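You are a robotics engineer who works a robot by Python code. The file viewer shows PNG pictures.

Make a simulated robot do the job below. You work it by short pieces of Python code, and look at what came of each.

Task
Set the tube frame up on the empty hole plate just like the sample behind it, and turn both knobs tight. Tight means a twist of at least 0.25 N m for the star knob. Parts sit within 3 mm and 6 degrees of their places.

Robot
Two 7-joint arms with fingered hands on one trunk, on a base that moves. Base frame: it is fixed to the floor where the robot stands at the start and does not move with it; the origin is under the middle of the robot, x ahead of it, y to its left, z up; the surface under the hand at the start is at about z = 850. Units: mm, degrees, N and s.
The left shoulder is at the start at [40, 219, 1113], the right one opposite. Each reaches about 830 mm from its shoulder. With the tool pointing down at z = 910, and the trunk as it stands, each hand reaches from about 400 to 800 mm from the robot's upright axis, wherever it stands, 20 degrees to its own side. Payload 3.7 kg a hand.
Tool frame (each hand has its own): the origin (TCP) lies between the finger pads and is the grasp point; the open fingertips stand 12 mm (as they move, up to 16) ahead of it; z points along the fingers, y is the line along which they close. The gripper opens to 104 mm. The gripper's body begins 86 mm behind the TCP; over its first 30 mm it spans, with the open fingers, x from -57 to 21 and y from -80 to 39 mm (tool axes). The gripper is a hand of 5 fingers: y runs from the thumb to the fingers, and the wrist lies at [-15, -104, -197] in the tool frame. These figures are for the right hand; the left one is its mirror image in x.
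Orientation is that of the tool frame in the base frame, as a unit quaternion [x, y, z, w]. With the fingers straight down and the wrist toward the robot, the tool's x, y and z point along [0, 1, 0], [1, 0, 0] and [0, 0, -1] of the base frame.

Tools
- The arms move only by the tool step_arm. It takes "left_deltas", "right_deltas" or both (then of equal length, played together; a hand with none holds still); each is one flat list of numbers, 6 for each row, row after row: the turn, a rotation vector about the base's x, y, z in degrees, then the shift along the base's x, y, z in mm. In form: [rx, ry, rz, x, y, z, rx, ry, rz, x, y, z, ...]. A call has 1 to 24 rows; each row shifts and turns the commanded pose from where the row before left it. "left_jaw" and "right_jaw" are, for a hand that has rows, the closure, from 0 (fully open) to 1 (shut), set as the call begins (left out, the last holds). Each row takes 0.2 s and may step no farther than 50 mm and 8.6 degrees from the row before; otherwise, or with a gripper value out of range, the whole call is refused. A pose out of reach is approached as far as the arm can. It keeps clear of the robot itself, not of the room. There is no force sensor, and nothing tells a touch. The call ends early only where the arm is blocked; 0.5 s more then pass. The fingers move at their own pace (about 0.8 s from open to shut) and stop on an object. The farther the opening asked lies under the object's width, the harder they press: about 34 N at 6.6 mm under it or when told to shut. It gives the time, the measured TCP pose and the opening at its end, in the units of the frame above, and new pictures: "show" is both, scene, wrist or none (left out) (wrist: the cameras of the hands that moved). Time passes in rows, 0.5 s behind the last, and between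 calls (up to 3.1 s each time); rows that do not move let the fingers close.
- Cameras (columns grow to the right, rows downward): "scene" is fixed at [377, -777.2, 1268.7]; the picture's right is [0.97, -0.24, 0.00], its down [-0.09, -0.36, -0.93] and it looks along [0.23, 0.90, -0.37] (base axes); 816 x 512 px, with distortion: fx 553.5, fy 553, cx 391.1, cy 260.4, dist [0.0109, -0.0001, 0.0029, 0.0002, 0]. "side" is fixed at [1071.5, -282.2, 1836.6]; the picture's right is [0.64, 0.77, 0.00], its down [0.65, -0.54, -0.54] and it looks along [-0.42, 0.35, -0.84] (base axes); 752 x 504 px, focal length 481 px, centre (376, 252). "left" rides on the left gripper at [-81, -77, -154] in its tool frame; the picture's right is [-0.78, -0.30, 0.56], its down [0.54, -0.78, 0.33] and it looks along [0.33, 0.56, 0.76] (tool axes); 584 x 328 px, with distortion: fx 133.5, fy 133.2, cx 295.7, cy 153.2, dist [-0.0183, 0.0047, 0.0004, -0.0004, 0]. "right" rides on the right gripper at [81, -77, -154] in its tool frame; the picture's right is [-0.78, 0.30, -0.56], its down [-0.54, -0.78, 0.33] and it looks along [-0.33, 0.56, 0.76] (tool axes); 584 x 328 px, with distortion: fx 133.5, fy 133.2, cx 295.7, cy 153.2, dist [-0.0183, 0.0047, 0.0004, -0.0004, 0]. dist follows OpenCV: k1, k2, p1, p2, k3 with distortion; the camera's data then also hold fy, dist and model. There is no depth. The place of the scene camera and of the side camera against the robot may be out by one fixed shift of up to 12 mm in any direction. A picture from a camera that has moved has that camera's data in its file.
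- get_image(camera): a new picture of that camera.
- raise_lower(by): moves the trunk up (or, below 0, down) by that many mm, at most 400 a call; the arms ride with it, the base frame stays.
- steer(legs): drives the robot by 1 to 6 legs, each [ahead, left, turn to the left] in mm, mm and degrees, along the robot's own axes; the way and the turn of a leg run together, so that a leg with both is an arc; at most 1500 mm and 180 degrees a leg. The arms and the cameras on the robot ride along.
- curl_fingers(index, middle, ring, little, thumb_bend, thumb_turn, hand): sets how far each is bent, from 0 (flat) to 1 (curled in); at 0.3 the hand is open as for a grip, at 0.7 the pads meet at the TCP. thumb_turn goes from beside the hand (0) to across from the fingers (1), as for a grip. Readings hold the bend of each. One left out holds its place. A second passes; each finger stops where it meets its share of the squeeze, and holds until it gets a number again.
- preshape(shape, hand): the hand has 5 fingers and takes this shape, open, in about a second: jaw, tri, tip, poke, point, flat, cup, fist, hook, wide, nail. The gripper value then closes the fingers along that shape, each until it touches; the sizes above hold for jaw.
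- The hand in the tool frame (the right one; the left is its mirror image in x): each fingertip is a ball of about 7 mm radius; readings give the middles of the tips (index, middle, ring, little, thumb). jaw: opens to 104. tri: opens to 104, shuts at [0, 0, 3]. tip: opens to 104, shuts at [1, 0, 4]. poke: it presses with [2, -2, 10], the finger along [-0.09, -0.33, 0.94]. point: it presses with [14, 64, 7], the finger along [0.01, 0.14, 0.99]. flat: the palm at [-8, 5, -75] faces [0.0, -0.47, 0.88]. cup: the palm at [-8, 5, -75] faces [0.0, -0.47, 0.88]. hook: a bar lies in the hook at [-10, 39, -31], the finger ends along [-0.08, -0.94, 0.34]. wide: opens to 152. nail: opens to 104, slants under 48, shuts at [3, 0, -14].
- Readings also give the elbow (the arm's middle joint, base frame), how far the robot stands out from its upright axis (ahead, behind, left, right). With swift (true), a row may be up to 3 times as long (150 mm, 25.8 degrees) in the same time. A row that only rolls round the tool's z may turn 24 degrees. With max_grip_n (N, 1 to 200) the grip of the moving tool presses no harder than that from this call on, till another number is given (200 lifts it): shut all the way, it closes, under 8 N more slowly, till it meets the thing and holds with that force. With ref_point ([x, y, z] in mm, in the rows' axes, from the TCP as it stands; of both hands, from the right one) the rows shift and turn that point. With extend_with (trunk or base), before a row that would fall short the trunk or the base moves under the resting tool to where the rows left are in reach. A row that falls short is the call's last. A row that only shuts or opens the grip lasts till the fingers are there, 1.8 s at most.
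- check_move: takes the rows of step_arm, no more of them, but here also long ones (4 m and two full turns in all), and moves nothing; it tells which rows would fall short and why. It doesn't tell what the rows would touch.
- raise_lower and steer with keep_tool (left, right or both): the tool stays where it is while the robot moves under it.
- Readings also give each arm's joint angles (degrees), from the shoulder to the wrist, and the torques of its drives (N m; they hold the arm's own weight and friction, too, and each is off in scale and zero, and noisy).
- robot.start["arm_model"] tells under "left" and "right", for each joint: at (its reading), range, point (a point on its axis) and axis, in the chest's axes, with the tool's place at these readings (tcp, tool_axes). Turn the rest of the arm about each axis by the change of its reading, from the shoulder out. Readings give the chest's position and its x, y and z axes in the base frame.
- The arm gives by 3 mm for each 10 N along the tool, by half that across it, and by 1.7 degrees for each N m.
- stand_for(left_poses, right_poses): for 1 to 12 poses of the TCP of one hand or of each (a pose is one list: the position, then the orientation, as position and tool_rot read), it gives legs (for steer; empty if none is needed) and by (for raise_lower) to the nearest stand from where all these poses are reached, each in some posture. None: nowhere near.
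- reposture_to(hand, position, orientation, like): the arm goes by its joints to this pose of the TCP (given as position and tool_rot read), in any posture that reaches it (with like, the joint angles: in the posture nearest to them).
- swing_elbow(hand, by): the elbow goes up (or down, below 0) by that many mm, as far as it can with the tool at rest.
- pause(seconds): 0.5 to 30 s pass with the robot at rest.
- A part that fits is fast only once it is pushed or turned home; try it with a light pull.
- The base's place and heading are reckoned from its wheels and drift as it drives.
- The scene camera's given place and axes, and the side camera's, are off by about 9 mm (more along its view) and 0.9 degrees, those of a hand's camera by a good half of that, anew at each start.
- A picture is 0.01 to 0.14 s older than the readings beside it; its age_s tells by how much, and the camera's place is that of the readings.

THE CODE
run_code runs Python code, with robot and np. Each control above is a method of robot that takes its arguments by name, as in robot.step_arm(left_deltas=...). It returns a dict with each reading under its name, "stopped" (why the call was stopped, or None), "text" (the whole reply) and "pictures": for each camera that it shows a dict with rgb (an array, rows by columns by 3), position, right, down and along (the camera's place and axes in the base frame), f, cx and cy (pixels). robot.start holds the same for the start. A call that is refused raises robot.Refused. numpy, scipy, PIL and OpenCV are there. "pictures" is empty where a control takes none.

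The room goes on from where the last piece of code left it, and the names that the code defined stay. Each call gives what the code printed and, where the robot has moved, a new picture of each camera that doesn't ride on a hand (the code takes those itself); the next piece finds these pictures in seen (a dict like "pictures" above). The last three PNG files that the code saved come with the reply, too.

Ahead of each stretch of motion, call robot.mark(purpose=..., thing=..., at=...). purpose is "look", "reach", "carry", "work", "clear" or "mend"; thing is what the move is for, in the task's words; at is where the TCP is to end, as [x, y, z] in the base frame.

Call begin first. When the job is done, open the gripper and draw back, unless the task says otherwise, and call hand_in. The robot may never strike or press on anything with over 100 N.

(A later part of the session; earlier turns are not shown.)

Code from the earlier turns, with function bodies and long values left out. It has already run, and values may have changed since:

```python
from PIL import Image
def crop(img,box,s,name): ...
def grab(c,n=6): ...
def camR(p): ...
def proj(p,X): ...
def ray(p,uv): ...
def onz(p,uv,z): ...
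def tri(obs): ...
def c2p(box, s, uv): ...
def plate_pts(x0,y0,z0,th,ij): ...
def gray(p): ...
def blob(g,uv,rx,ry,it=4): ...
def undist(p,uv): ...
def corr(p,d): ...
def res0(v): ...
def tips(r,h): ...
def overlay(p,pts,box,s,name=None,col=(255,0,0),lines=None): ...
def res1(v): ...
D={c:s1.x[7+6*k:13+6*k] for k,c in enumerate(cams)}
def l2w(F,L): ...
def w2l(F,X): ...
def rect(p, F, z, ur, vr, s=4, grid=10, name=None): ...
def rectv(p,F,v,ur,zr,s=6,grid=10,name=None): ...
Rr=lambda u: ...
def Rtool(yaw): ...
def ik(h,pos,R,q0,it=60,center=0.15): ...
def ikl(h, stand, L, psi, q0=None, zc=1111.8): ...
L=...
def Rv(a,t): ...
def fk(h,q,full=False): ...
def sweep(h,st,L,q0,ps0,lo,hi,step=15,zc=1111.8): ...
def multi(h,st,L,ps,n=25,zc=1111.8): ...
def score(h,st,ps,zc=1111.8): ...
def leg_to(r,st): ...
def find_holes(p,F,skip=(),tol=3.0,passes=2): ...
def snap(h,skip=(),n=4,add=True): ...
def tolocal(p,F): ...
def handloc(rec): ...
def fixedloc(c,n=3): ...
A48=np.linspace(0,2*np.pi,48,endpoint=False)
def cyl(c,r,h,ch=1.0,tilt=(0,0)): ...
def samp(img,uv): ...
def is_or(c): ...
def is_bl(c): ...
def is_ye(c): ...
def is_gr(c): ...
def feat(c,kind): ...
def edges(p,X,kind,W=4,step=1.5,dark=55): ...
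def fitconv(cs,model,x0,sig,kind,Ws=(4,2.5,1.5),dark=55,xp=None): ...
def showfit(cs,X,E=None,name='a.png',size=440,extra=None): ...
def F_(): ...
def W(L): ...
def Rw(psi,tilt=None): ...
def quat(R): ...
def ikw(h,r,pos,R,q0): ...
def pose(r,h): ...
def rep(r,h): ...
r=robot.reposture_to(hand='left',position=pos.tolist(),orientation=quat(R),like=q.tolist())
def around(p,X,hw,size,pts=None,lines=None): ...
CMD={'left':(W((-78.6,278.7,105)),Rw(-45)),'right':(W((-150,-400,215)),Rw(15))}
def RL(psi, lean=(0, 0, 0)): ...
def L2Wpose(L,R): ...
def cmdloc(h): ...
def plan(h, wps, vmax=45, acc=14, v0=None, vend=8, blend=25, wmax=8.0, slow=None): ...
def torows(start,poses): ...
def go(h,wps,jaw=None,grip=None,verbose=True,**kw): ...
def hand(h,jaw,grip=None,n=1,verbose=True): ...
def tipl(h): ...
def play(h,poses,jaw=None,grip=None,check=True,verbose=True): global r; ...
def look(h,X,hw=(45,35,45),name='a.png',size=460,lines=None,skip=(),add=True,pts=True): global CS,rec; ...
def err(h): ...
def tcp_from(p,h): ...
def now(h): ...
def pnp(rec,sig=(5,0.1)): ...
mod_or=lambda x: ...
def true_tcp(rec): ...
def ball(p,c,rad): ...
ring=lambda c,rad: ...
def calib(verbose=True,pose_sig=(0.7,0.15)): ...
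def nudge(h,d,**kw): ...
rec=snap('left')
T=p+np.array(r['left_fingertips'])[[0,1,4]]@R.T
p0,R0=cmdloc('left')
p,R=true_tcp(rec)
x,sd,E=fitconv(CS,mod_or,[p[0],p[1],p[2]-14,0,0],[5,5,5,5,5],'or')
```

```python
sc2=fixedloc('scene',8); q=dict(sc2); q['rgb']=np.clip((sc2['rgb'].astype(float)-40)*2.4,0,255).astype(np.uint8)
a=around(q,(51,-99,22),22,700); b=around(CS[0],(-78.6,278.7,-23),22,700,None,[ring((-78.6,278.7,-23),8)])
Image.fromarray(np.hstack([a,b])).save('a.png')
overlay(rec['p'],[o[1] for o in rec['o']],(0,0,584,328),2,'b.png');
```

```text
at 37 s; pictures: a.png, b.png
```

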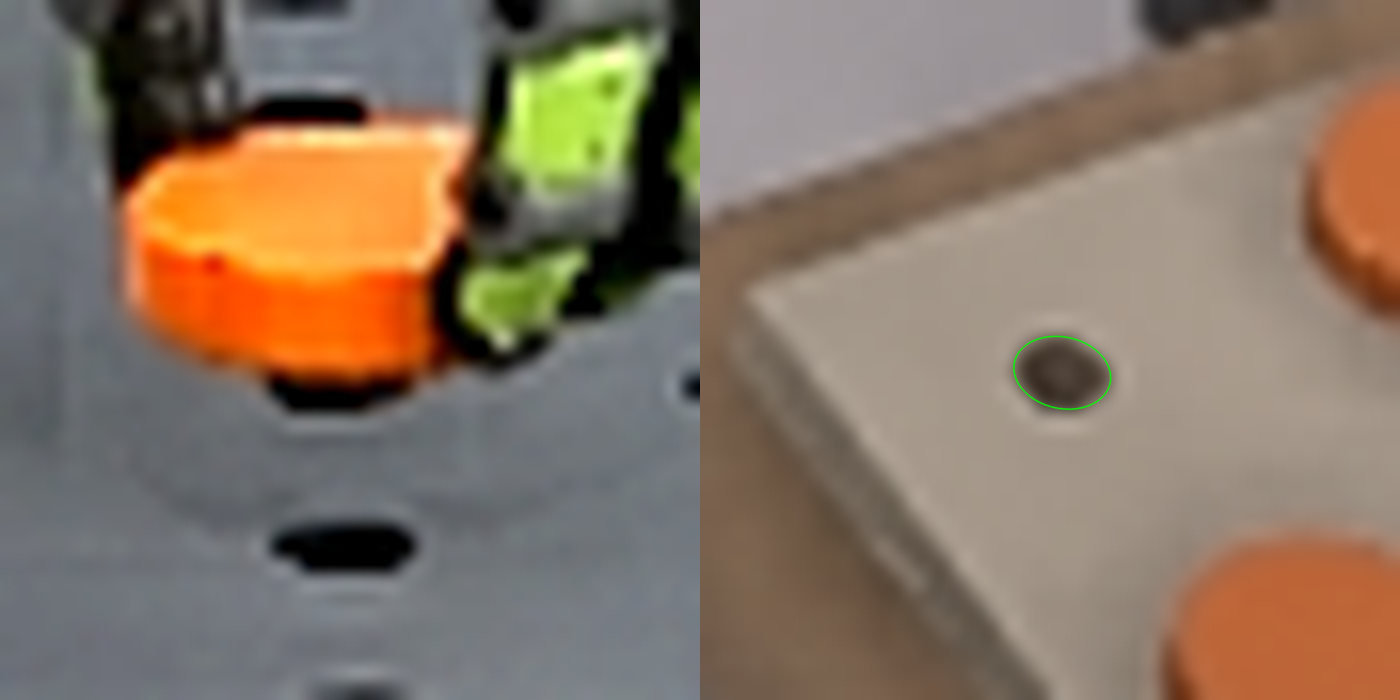

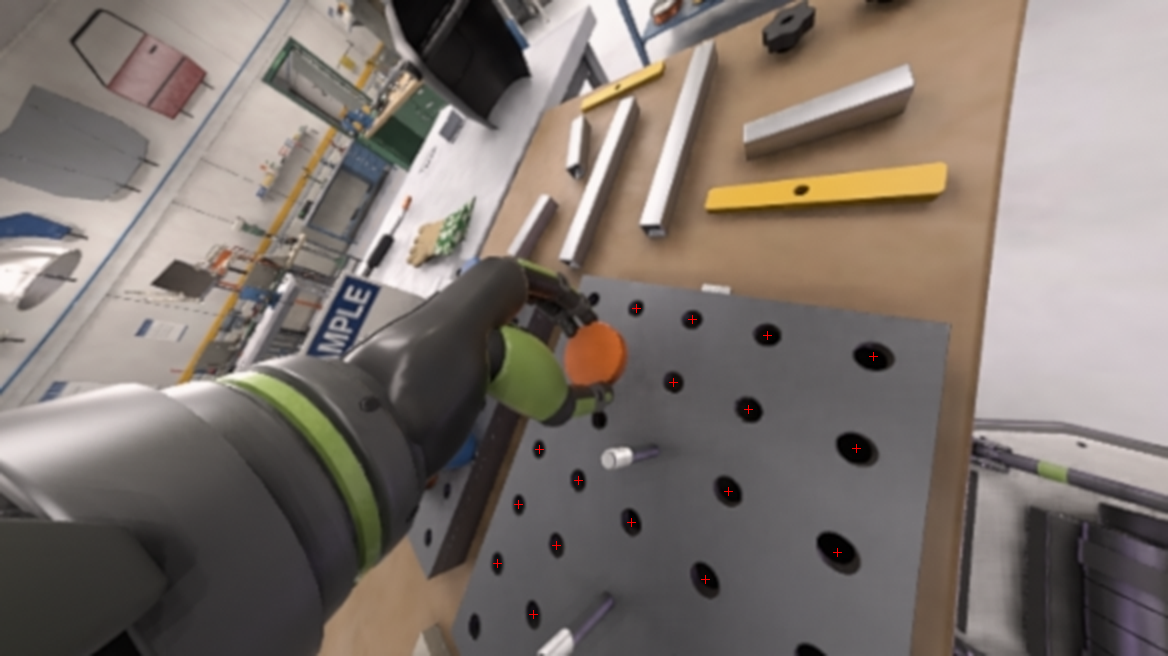

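```python
p0,R0=cmdloc('left'); d=np.array([50-x[0],-100-x[1],0])
go('left',[(p0+d+[0,0,-15],R0),(p0+d+[0,0,-x[2]-0.3],R0)],vend=3,acc=5,slow=4); print(r['left_fingertips'])
look('left',(50,-100,8),hw=(30,30,40)); p,R=true_tcp(rec); print('true',p,p-cmdloc('left')[0],len(rec['o']))
x,sd,E=fitconv(CS,mod_or,[50,-100,p[2]-14.7,0,0],[5,5,5,5,5],'or'); print(x,sd,[len(e) for e in E]); showfit(CS,mod_or(x),E,'b.png');
```

```text
left t 37.8 stop None pos [  50.34 -101.26   13.63] psi -45.08 z-lean [0. 0.] gap 34.9 q [ 77.   9. -74.  82.  59. -68.  26.] bend [0.55, 0.56, 1.0, 1.0, 0.55, 1.0]
   rows 5 err [0.98 1.17 2.37]
[[-8.6, 25.8, 4.3], [8.3, 25.4, 4.2], [25.3, -4.4, -66.0], [37.1, -5.6, -71.6], [0.4, -31.0, 3.4]]
true [  51.2  -100.46   15.15] [1.84 1.97 3.9 ] 14
[ 50.24 -99.76   1.17   1.33  -1.23] [0.25 0.28 0.24 0.71 0.94] [5, 28, 39]
at 38 s; pictures: scene, side, a.png, b.png
```

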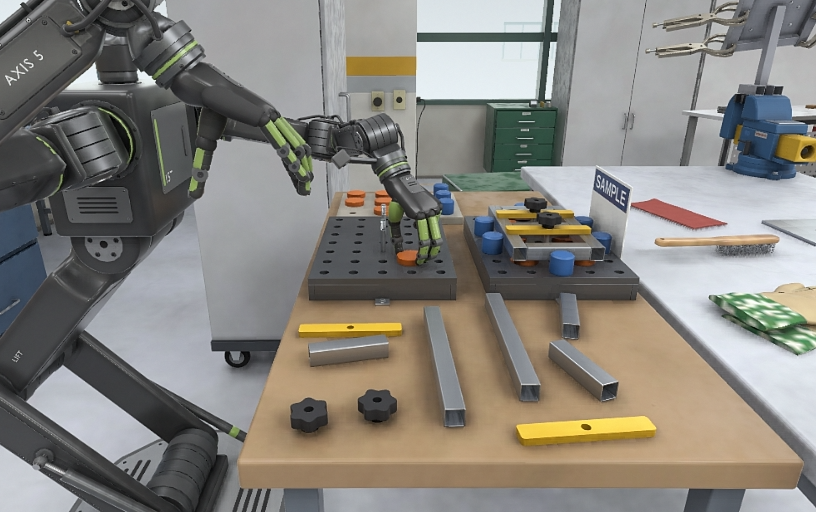

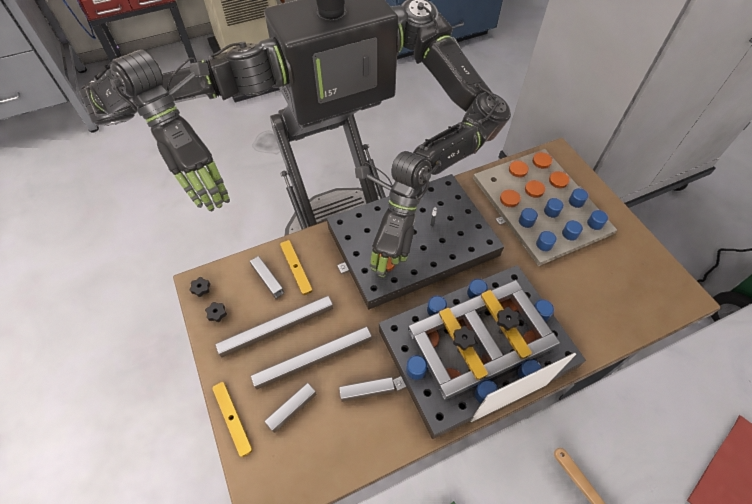

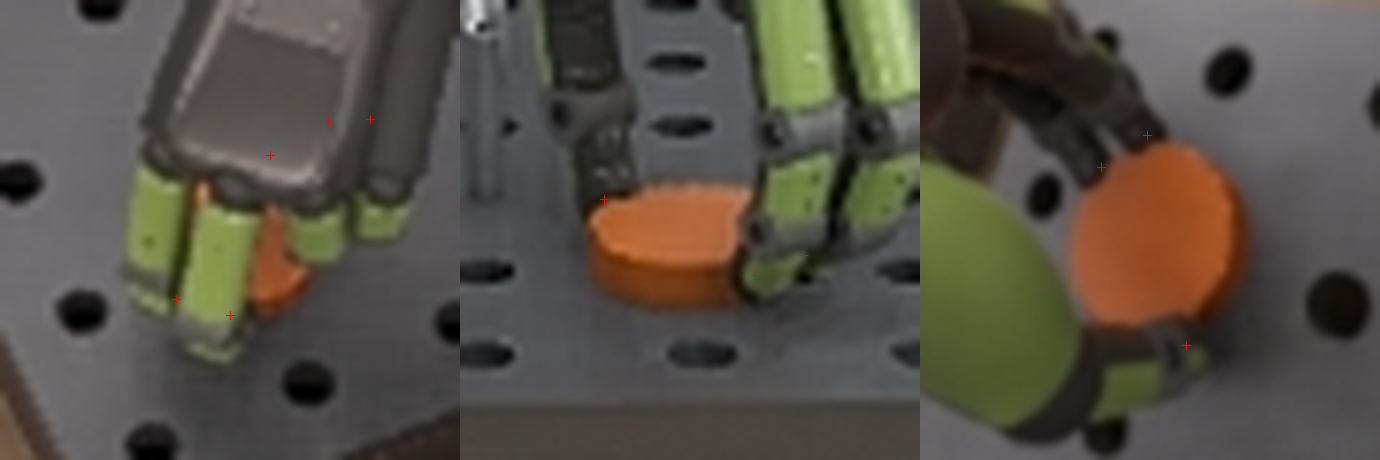

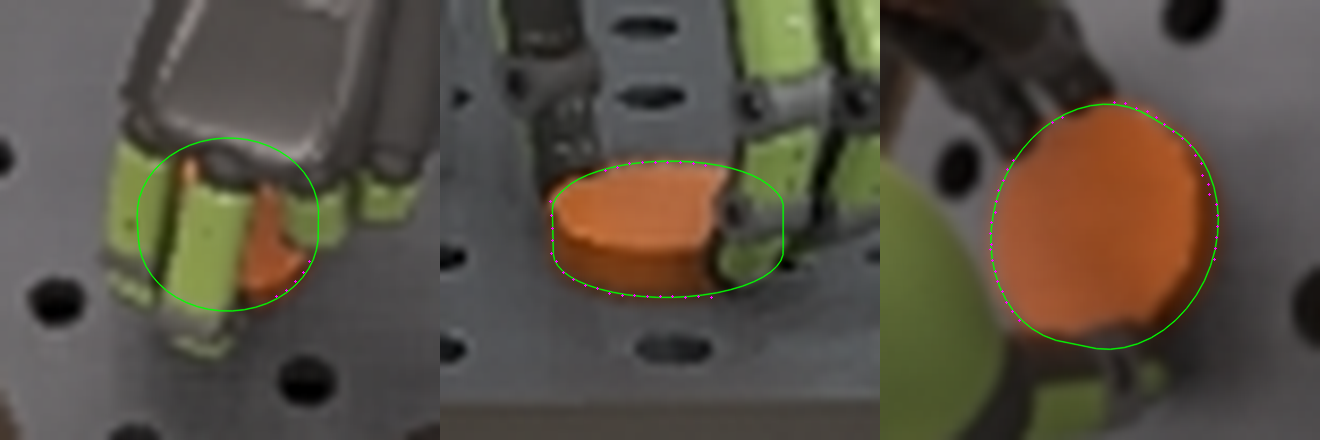

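```python
TRAY=lambda i,j:np.array([-78.6+76*i,278.7+76*j])
filled={(1,-2)}
def measure(h,X=None,**kw):
    global rec
    if X is None: rec=snap(h,skip=filled)
    else: look(h,X,skip=filled,**kw)
    p,R=true_tcp(rec); off=p-cmdloc(h)[0]; print('  true',p,'off',off,'holes',len(rec['o'])); return p,off
def release_to(h,jaw_open,dest,psi,zc=105,off=(0,0,0),thing='',thing_next='',final=None,n=2):
    p0,R0=cmdloc(h)
    robot.mark(purpose='clear',thing=thing,at=W(p0+[0,0,40]).tolist())
    hand(h,jaw_open,n=1,verbose=False); print('  opened',r[h+'_finger_gap'])
    robot.mark(purpose='reach',thing=thing_next,at=W(dest if final is None else final).tolist())
    d=np.array(dest,float)-off; R1=RL(psi)
    go(h,[((p0[0],p0[1],zc),R0),((d[0],d[1],zc),R1),(d,R1)],v0=8,vend=5,blend=45,acc=12)
t=TRAY(1,0)
release_to('left',0.43,(t[0],t[1],6),-45,off=(-0.2,1.4,1.6),thing='orange rest',thing_next='orange rest',final=(t[0],t[1],-9))
p,off=measure('left',(t[0],t[1],-5),hw=(35,30,40))
def check_part(kind,uv,cs=None,z=0):
    cs=cs or CS; mod=(lambda x:cyl(x[:3],24.4,11.5,1.0,x[3:5])) if kind=='or' else (lambda x:cyl(x[:3],18.8,32,2.0,x[3:5]))
    x,sd,E=fitconv(cs,mod,[uv[0],uv[1],z,0,0],[5,5,5,5,5],kind); print('  part',uv,x,sd,[len(e) for e in E]); return x,mod(x),E
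x,X,E=check_part('or',(50,-100)); showfit(CS,X,E,'b.png');
```

```text
opened 62.1
left t 43.2 stop None pos [ -1.12 277.36   2.33] psi -45.08 z-lean [-0.16  0.04] gap 60.3 q [ 61.  68. -58. 105.  90. -61. -14.] bend [0.47, 0.47, 0.95, 0.97, 0.47, 1.0]
   rows 15 err [ 1.28  0.06 -2.07]
  true [ -2.42 277.97   4.29] off [-0.02  0.67 -0.11] holes 20
  part (50, -100) [ 49.22 -99.69   1.16   1.23   0.41] [0.23 0.33 0.18 0.53 0.84] [45, 49, 18]
at 43 s; pictures: scene, side, a.png, b.png
```

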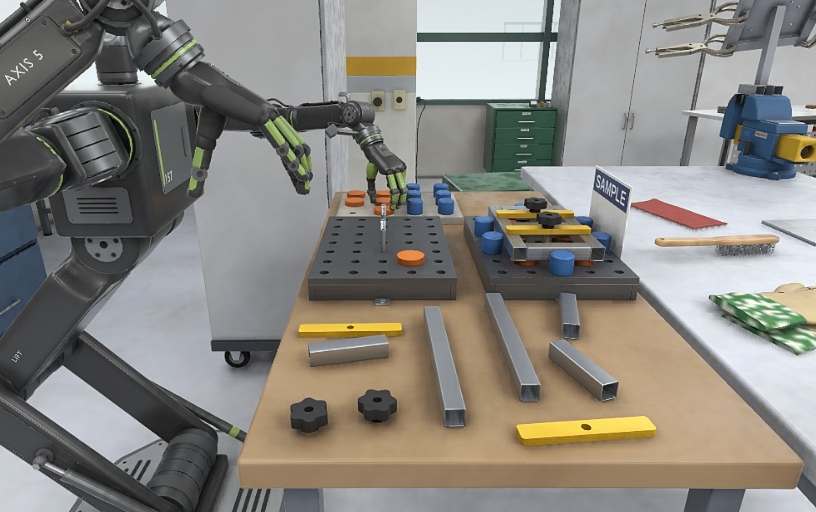

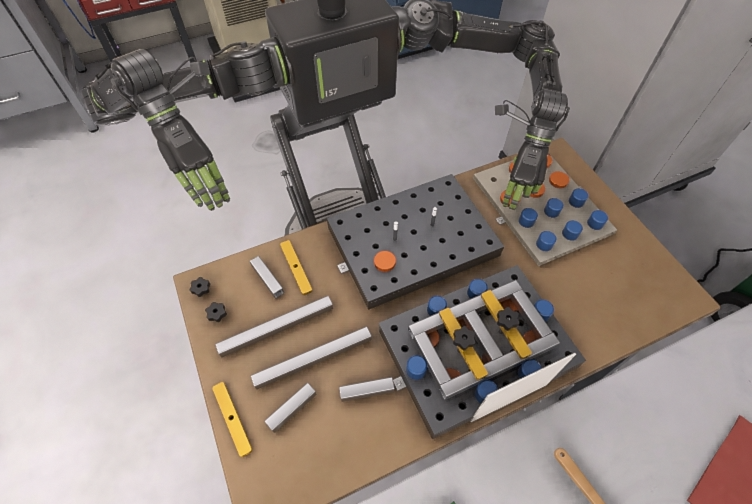

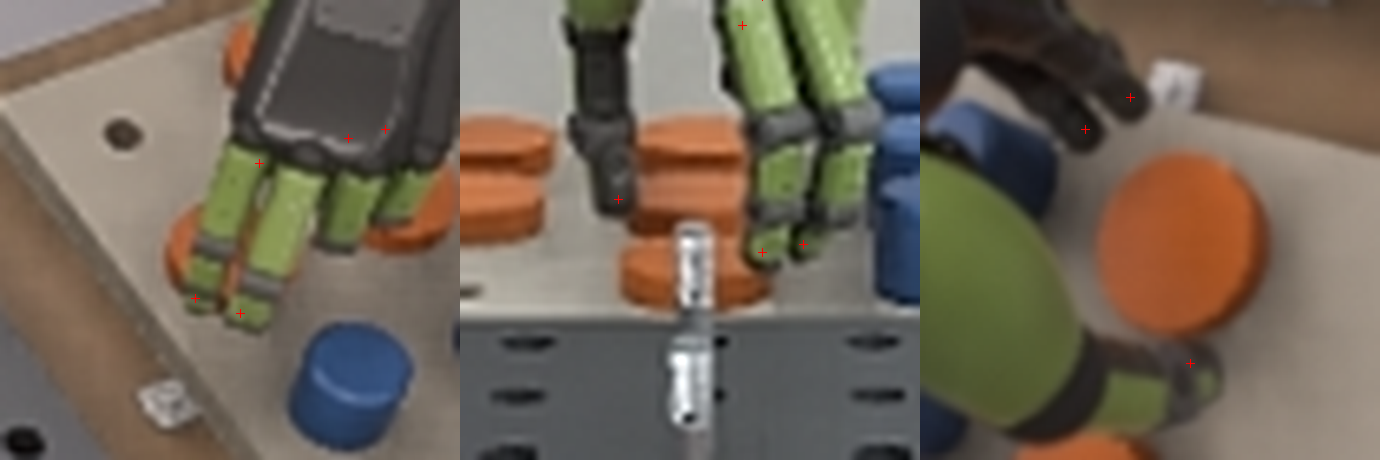

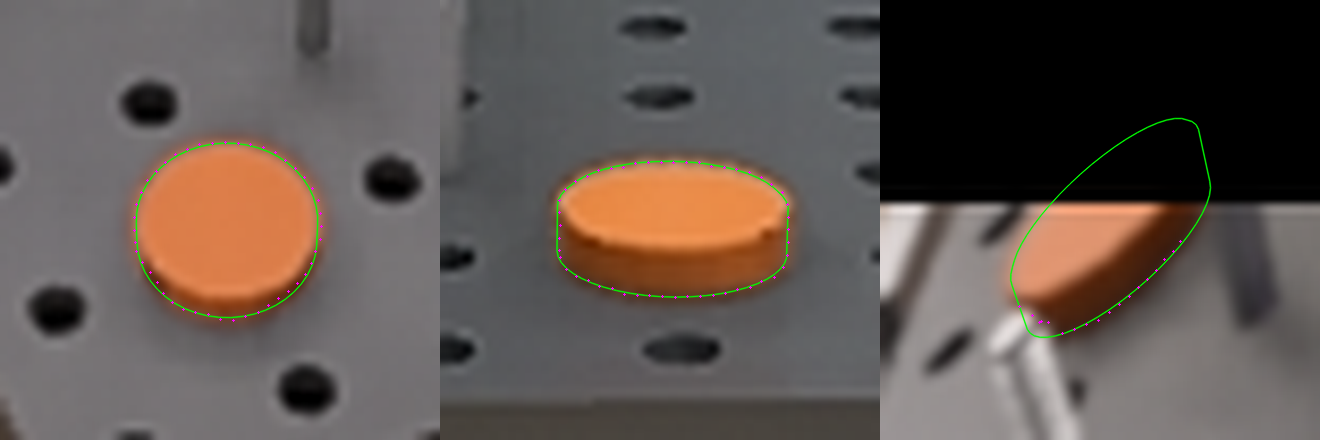

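```python
def sink(h,target,off,ztol=(-0.55,0.7),extra=0.5):
    target=np.array(target,float); R0=cmdloc(h)[1]
    go(h,[(target-off-[0,0,extra],R0)],vend=3,acc=5,verbose=False)
    p,off=measure(h); dz=p[2]-target[2]
    if dz<ztol[0] or dz>ztol[1]:
        nudge(h,(0,0,-dz),verbose=False); p,off=measure(h)
    return p,off
def grip_rest(t,off,hole,psi2=None,offp=(1.2,1.6,3.0)):
    p,off=sink('left',(t[0],t[1],-9.2),off)
    hand('left',1.0,grip=28,n=3,verbose=False); print('  gap',r['left_finger_gap'],r['left_bend'],r['left_fingertips'])
    if not 30<r['left_finger_gap']<43: raise RuntimeError('grip doubtful')
    carry_rest(hole,psi2,offp)
def carry_rest(hole,psi2=None,offp=(1.2,1.6,3.0)):
    global x,p,off
    robot.mark(purpose='carry',thing='orange rest',at=W((hole[0],hole[1],14)).tolist())
    p0,R0=cmdloc('left'); R1=R0 if psi2 is None else RL(psi2); d=np.array([hole[0]+0.8,hole[1]-0.7,36])-offp
    go('left',[((p0[0],p0[1],105),R0),((d[0],d[1],105),R1),(d,R1)],v0=2.5,acc=10,vend=5,blend=40)
    p,off=measure('left',(hole[0],hole[1],20),hw=(30,30,40))
    x,X,E=check_part('or',p[:2],z=p[2]-14.5); showfit(CS,X,E,'b.png')
grip_rest(t,off,(-50,-100))
```

```text
true [ -2.33 278.48  -8.55] off [0.25 0.46 1.04] holes 17
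  gap 37.5 [0.55, 0.55, 1.0, 1.0, 0.55, 1.0] [[-8.4, 26.8, 4.1], [8.2, 26.9, 4.2], [24.4, -7.2, -61.6], [35.5, -7.8, -67.4], [0.3, -30.1, 2.5]]
left t 50.2 stop None pos [ -51.65 -100.55   34.03] psi -45.08 z-lean [-0.06  0.1 ] gap 0.1 q [ 78.  13. -76. 106.  56. -78.  45.] bend [0.71, 0.75, 1.0, 1.0, 0.71, 1.0]
   rows 16 err [-1.25  1.75  1.03]
  true [ -50.83 -100.93   35.18] off [-0.43  1.37  2.18] holes 16
  part [ -50.83 -100.93] [ -50.83 -100.93   20.68    0.      0.  ] [5. 5. 5. 5. 5.] [0, 0, 0]
at 51 s; pictures: scene, side, a.png, b.png
```

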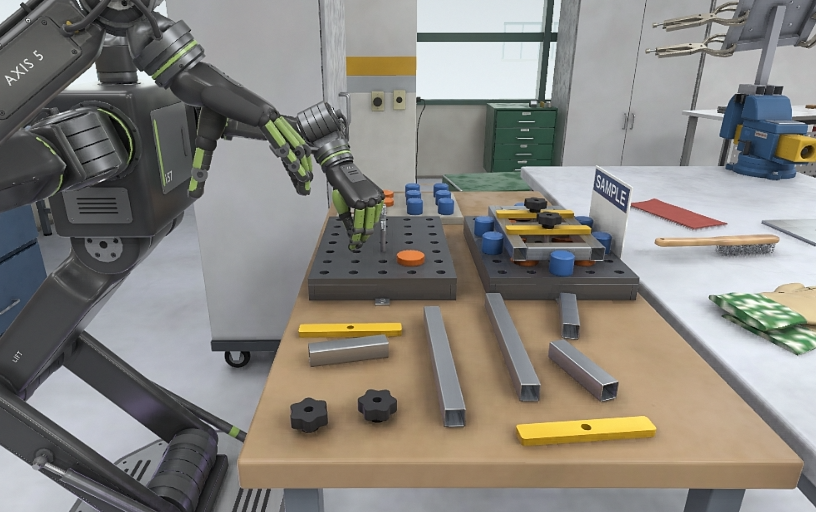

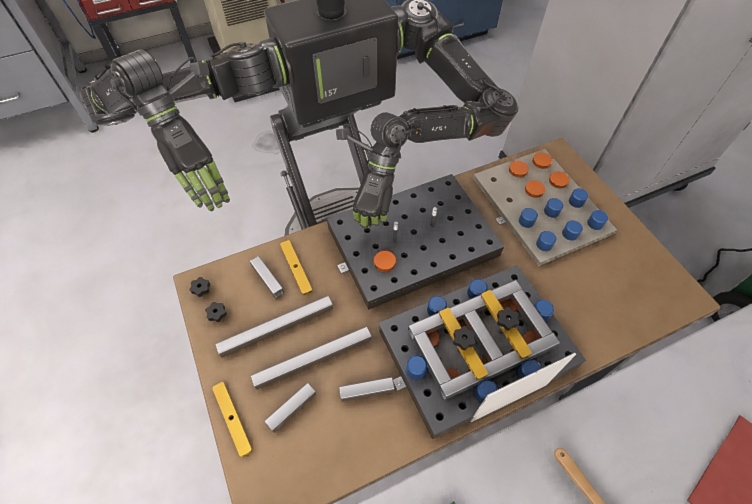

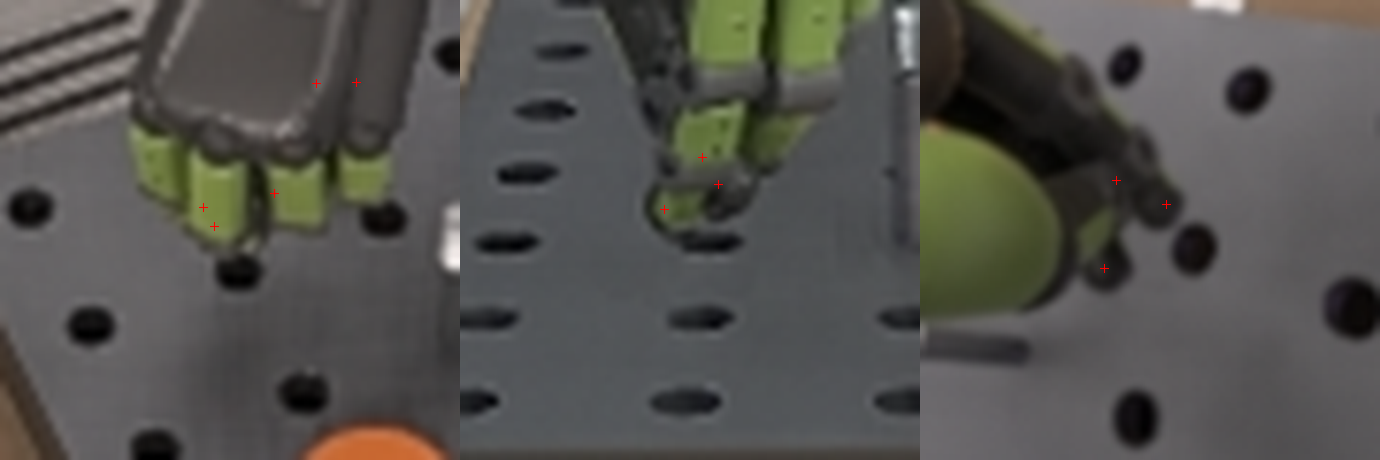

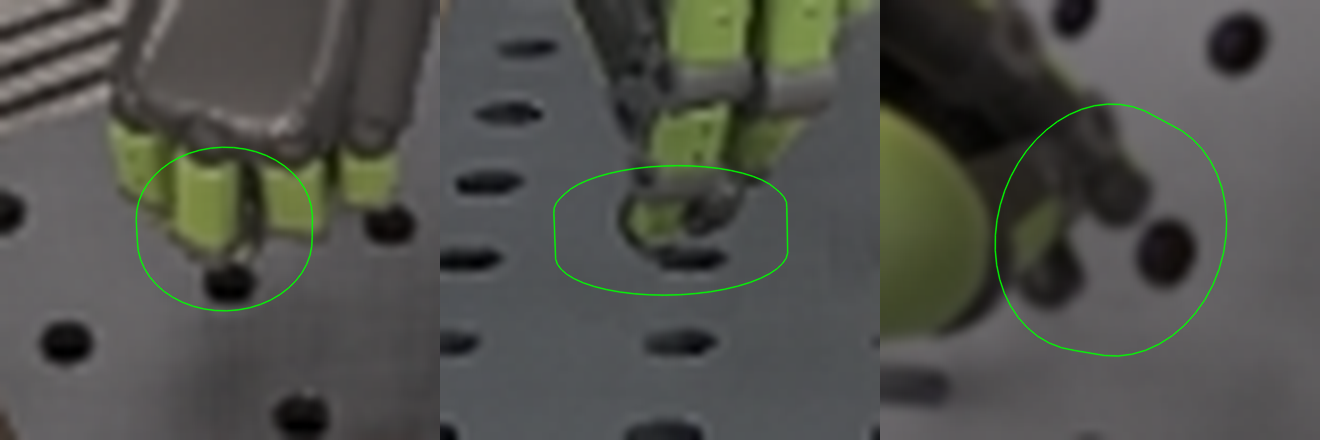

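```python
print(r['left_fingertips'],r['left_joint torques'])
S={c:grab(c,3) for c in ('side','scene','left','right')}
crop(S['side']['rgb'],(330,0,650,270),4,'a.png')
Image.fromarray(np.vstack([S['left']['rgb'],S['right']['rgb']])).resize((1168,1312),Image.LANCZOS).save('b.png')
crop(S['scene']['rgb'],(150,100,520,512),3,'c.png')
```

```text
[[-9.2, 2.1, 3.4], [10.6, -6.9, -2.0], [25.1, -4.4, -65.5], [36.9, -5.4, -69.8], [-1.4, 12.1, -3.4]] [13.7, -1.52, 7.18, 1.75, -0.55, 0.63, -0.12]
at 51 s; pictures: a.png, b.png, c.png
```

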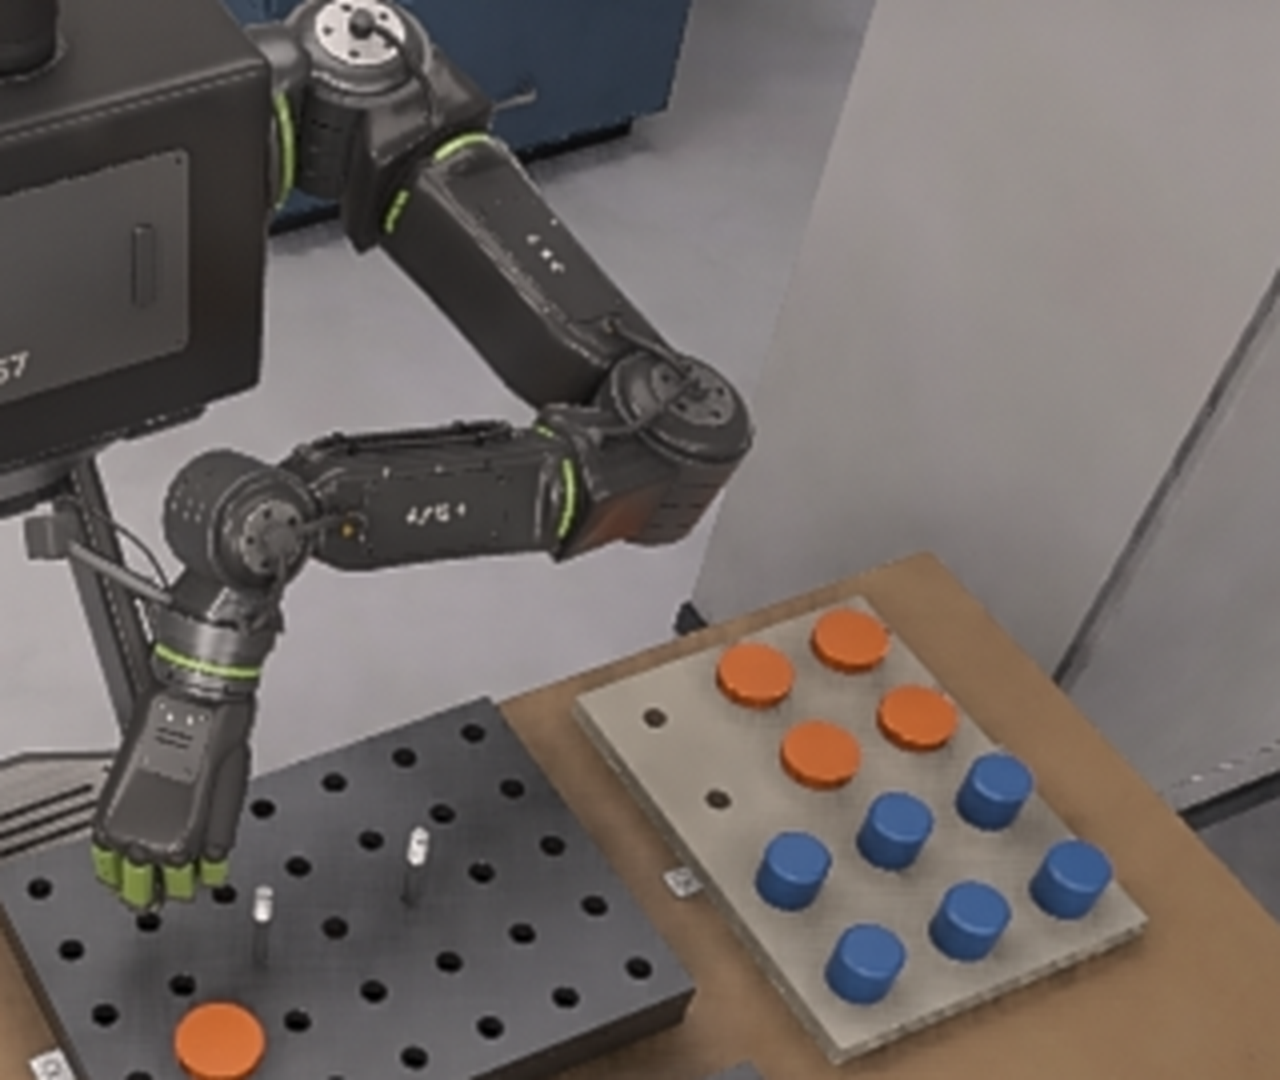

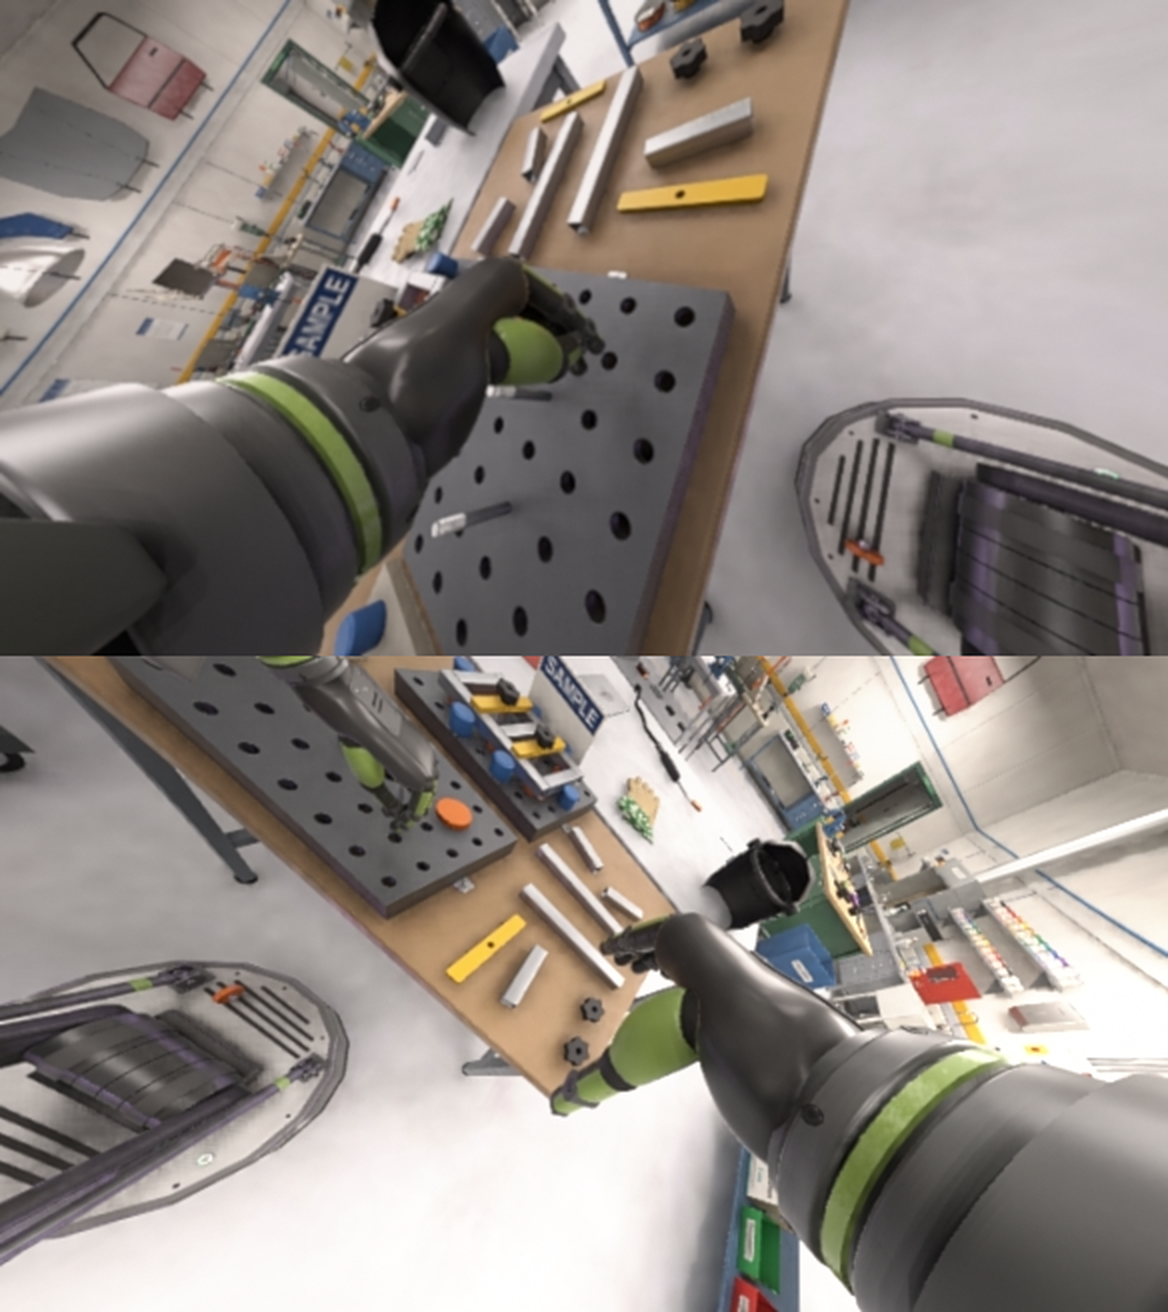

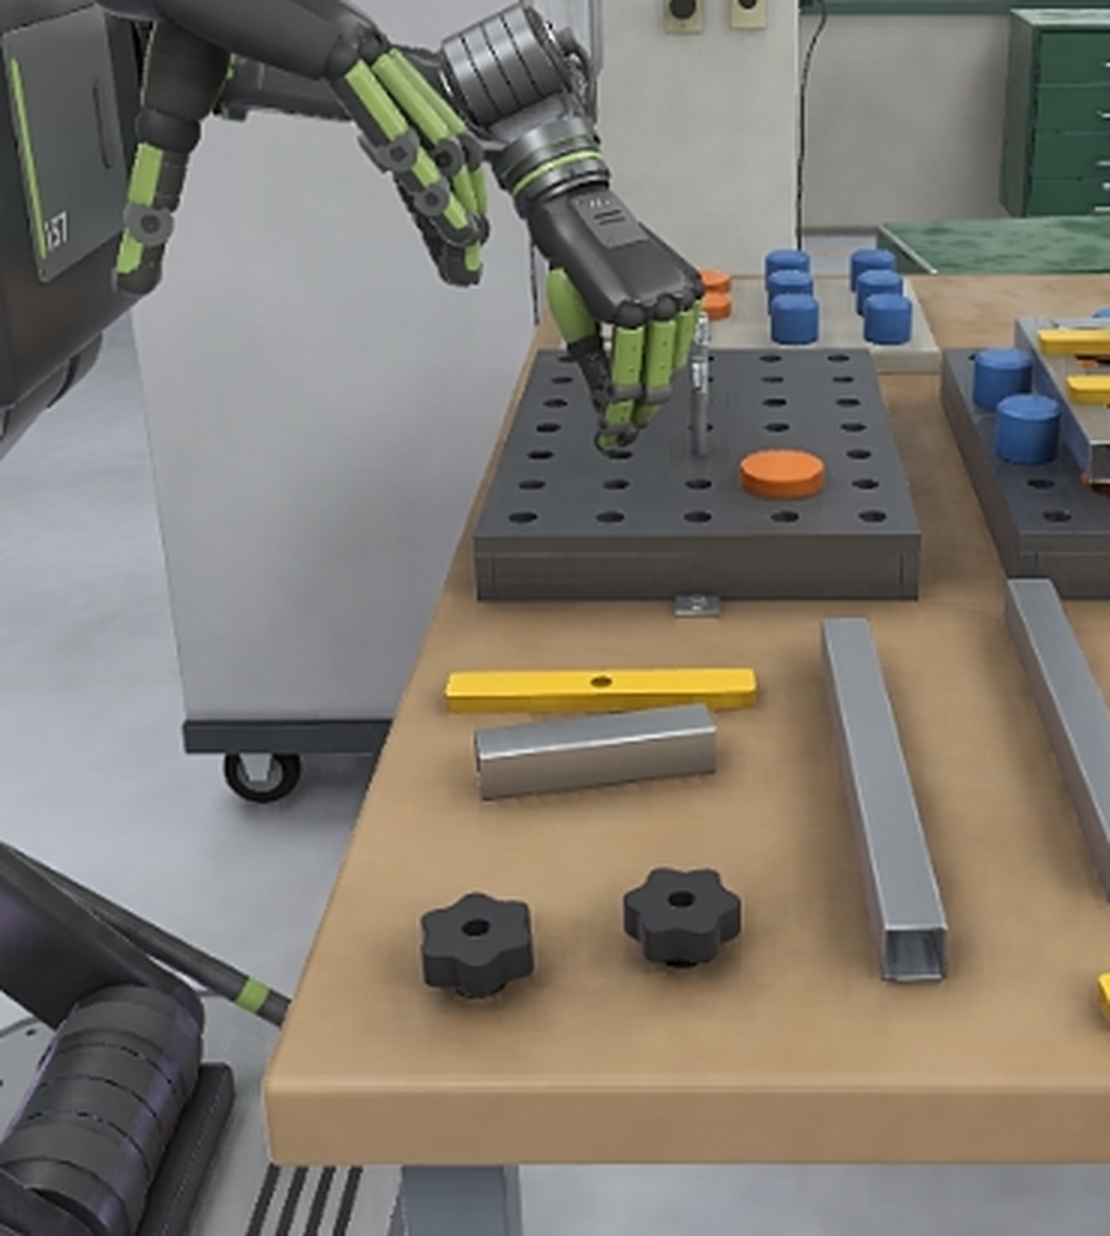

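```python
S={c:grab(c,10) for c in ('left','right')}
HL={h:tolocal(corr(S[h],D[h]),F_()) for h in S}
X,e=tri([(HL['left'],L((864,553))),(HL['right'],Rr((227,994)))]); print(X,e, 'z abs',X[2]+F_()[2])
Image.fromarray(np.hstack([around(HL[h],X,30,700) for h in HL])).save('a.png')
for n,a,b in [('slot1',(890,441),(294,1054)),('slot4',(841,458),(308,1018)),('slot4b',(831,523),(262,987))]:
    print(n,tri([(HL['left'],L(a)),(HL['right'],Rr(b))]))
print(w2l(F_(),r['chest position']))
```

```text
Traceback (most recent call last):
  File "code42", line 4, in <module>
    X,e=tri([(HL['left'],L((864,553))),(HL['right'],Rr((227,994)))]); print(X,e, 'z abs',X[2]+F_()[2])
                         ~^^^^^^^^^^^
TypeError: 'tuple' object is not callable
at 51 s; pictures: none, as the robot has not moved
```

```python
Lf=lambda u:c2p((0,0),2,u); Rf=lambda u:c2p((0,0),2,(u[0],u[1]-656))
X,e=tri([(HL['left'],Lf((864,553))),(HL['right'],Rf((227,994)))]); print(X,e, 'z abs',X[2]+F_()[2])
Image.fromarray(np.hstack([around(HL[h],X,30,700) for h in HL])).save('a.png')
for n,a,b in [('slot1',(890,441),(294,1054)),('slot4',(841,458),(308,1018)),('slot4b',(831,523),(262,987))]:
    print(n,tri([(HL['left'],Lf(a)),(HL['right'],Rf(b))]))
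print(w2l(F_(),r['chest position']))
```

```text
[-335.09   84.41 -630.55] [[1.0, 1.1], [1.1, -0.1]] z abs 261.51695686842083
slot1 (array([-340.69, -130.11, -589.56]), [[2.7, 1.6], [2.2, -0.8]])
slot4 (array([-277.57,  -67.74, -616.96]), [[0.5, 0.4], [0.4, -0.1]])
slot4b (array([-285.4 ,   64.45, -639.97]), [[0.8, 0.8], [0.9, -0.2]])
[[-480.44   -4.77  223.73]]
at 51 s; pictures: a.png
```

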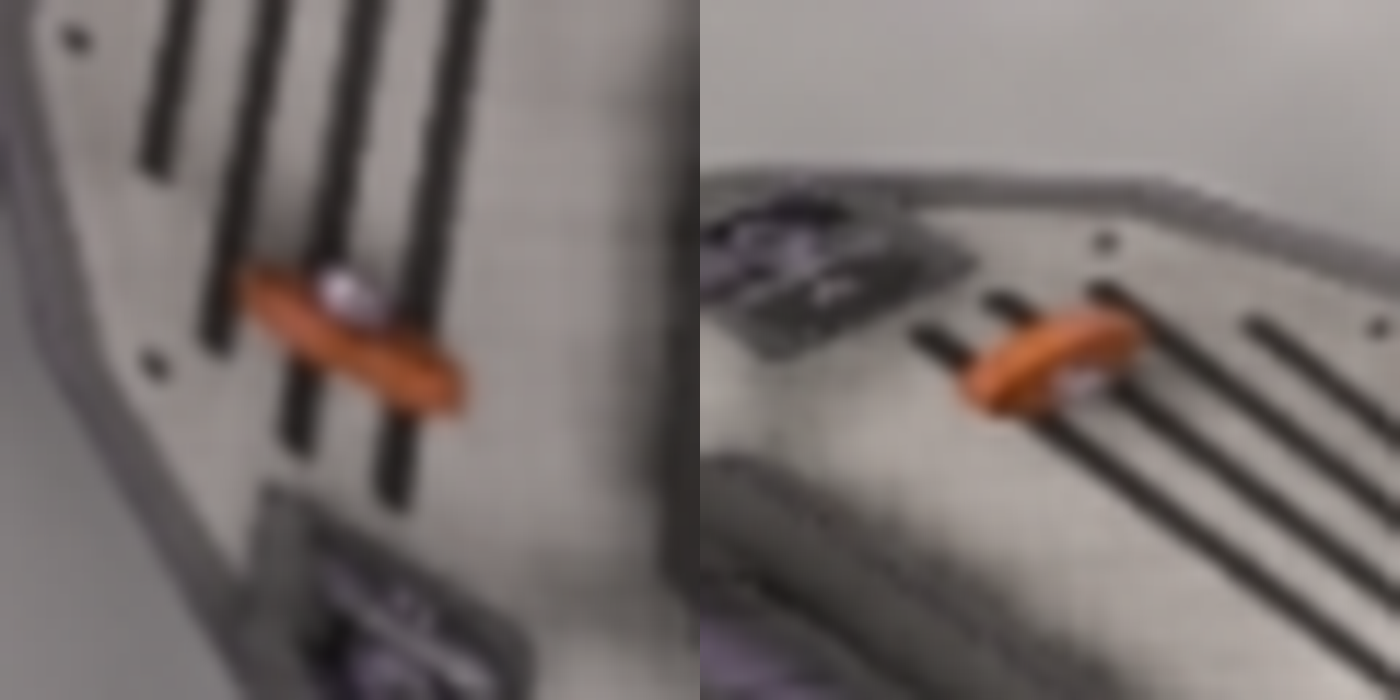

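```python
def disc_any(x):  # centre, azimuth of the stem direction, elevation
    a,b=np.radians(x[3:5]); n=np.array([np.cos(a)*np.cos(b),np.sin(a)*np.cos(b),np.sin(b)])
    e1=np.cross(n,[0,0,1.]);e1/=np.linalg.norm(e1);e2=np.cross(n,e1); rg=24.4*(np.outer(np.cos(A48),e1)+np.outer(np.sin(A48),e2))
    return np.vstack([x[:3]+rg+5.5*n,x[:3]+rg-5.5*n])
csd=[HL['left'],HL['right']]
xd,sd,E=fitconv(csd,disc_any,[*X,-100,0],[20,20,30,20,5],'or',Ws=(4,3,2.5,1.5),dark=0); print(xd,sd); showfit(csd,disc_any(xd),E,'a.png',600)
def chk(h,wps):
    rows=torows(CMD[h],[L2Wpose(*w) for w in wps]); c=robot.check_move(**{h+'_deltas':rows.ravel().tolist()}); return c['text']
for psi in (-90,-60,-120):
  for z in (-560,-600,-615):
    print(psi,z,chk('left',[((-250,330,100),RL(-60)),((-300,330,-400),RL(psi)),((-335,84,z),RL(psi))]),'\n')
```

```text
[-333.11   80.68 -619.54  -86.57   -4.31] [1.4  1.43 4.73 2.12 1.49]
-90 -560 left hand would fall short: row 1 (row 1: joint 4 at its end (1 is at the shoulder); short by 181.0 mm and 5.0 degrees; another posture of the arm reaches the last pose; with extend_with the robot looks for a place from which the rows are in reach)
left fingertips at the last pose, as now bent (base frame): [[308.0, 372.0, 329.0], [328.0, 376.0, 334.0], [342.0, 369.0, 397.0], [354.0, 368.0, 402.0], [313.0, 360.0, 336.0]] 

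-90 -600 left hand would fall short: row 1, 3 (row 1: joint 4 at its end (1 is at the shoulder); short by 181.0 mm and 5.0 degrees; the last pose is in reach with the trunk moved by -100.0 mm; with extend_with the robot looks for a place from which the rows are in reach)
left fingertips at the last pose, as now bent (base frame): [[308.0, 372.0, 289.0], [328.0, 376.0, 294.0], [342.0, 369.0, 357.0], [354.0, 368.0, 362.0], [313.0, 360.0, 296.0]] 

-90 -615 left hand would fall short: row 1, 3 (row 1: joint 4 at its end (1 is at the shoulder); short by 181.0 mm and 5.0 degrees; the last pose is in reach with the trunk moved by -100.0 mm; with extend_with the robot looks for a place from which the rows are in reach)
left fingertips at the last pose, as now bent (base frame): [[308.0, 372.0, 274.0], [328.0, 376.0, 279.0], [342.0, 369.0, 342.0], [354.0, 368.0, 347.0], [313.0, 360.0, 281.0]] 

-60 -560 left hand would fall short: row 1 (row 1: joint 4 at its end (1 is at the shoulder); short by 181.0 mm and 5.0 degrees; another posture of the arm reaches the last pose; with extend_with the robot looks for a place from which the rows are in reach)
left fingertips at the last pose, as now bent (base frame): [[309.0, 367.0, 329.0], [324.0, 381.0, 334.0], [339.0, 382.0, 397.0], [350.0, 387.0, 402.0], [320.0, 360.0, 336.0]] 

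-60 -600 left hand would fall short: row 1, 3 (row 1: joint 4 at its end (1 is at the shoulder); short by 181.0 mm and 5.0 degrees; the last pose is in reach with the trunk moved by -100.0 mm; with extend_with the robot looks for a place from which the rows are in reach)
left fingertips at the last pose, as now bent (base frame): [[309.0, 367.0, 289.0], [324.0, 381.0, 294.0], [339.0, 382.0, 357.0], [350.0, 387.0, 362.0], [320.0, 360.0, 296.0]] 

-60 -615 left hand would fall short: row 1, 3 (row 1: joint 4 at its end (1 is at the shoulder); short by 181.0 mm and 5.0 degrees; the last pose is in reach with the trunk moved by -100.0 mm; with extend_with the robot looks for a place from which the rows are in reach)
left fingertips at the last pose, as now bent (base frame): [[309.0, 367.0, 274.0], [324.0, 381.0, 279.0], [339.0, 382.0, 342.0], [350.0, 387.0, 347.0], [320.0, 360.0, 281.0]] 

-120 -560 left hand would fall short: row 1 (row 1: joint 4 at its end (1 is at the shoulder); short by 181.0 mm and 5.0 degrees; another posture of the arm reaches the last pose; with extend_with the robot looks for a place from which the rows are in reach)
left fingertips at the last pose, as now bent (base frame): [[309.0, 376.0, 329.0], [328.0, 369.0, 334.0], [337.0, 357.0, 397.0], [347.0, 350.0, 402.0], [308.0, 363.0, 336.0]] 

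-120 -600 left hand would fall short: row 1, 3 (row 1: joint 4 at its end (1 is at the shoulder); short by 181.0 mm and 5.0 degrees; the last pose is in reach with the trunk moved by -100.0 mm; with extend_with the robot looks for a place from which the rows are in reach)
left fingertips at the last pose, as now bent (base frame): [[309.0, 376.0, 289.0], [328.0, 369.0, 294.0], [337.0, 357.0, 357.0], [347.0, 350.0, 362.0], [308.0, 363.0, 296.0]] 

-120 -615 left hand would fall short: row 1, 3 (row 1: joint 4 at its end (1 is at the shoulder); short by 181.0 mm and 5.0 degrees; the last pose is in reach with the trunk moved by -150.0 mm; with extend_with the robot looks for a place from which the rows are in reach)
left fingertips at the last pose, as now bent (base frame): [[309.0, 376.0, 274.0], [328.0, 369.0, 279.0], [337.0, 357.0, 342.0], [347.0, 350.0, 347.0], [308.0, 363.0, 281.0]]
at 51 s; pictures: scene, side, a.png
```

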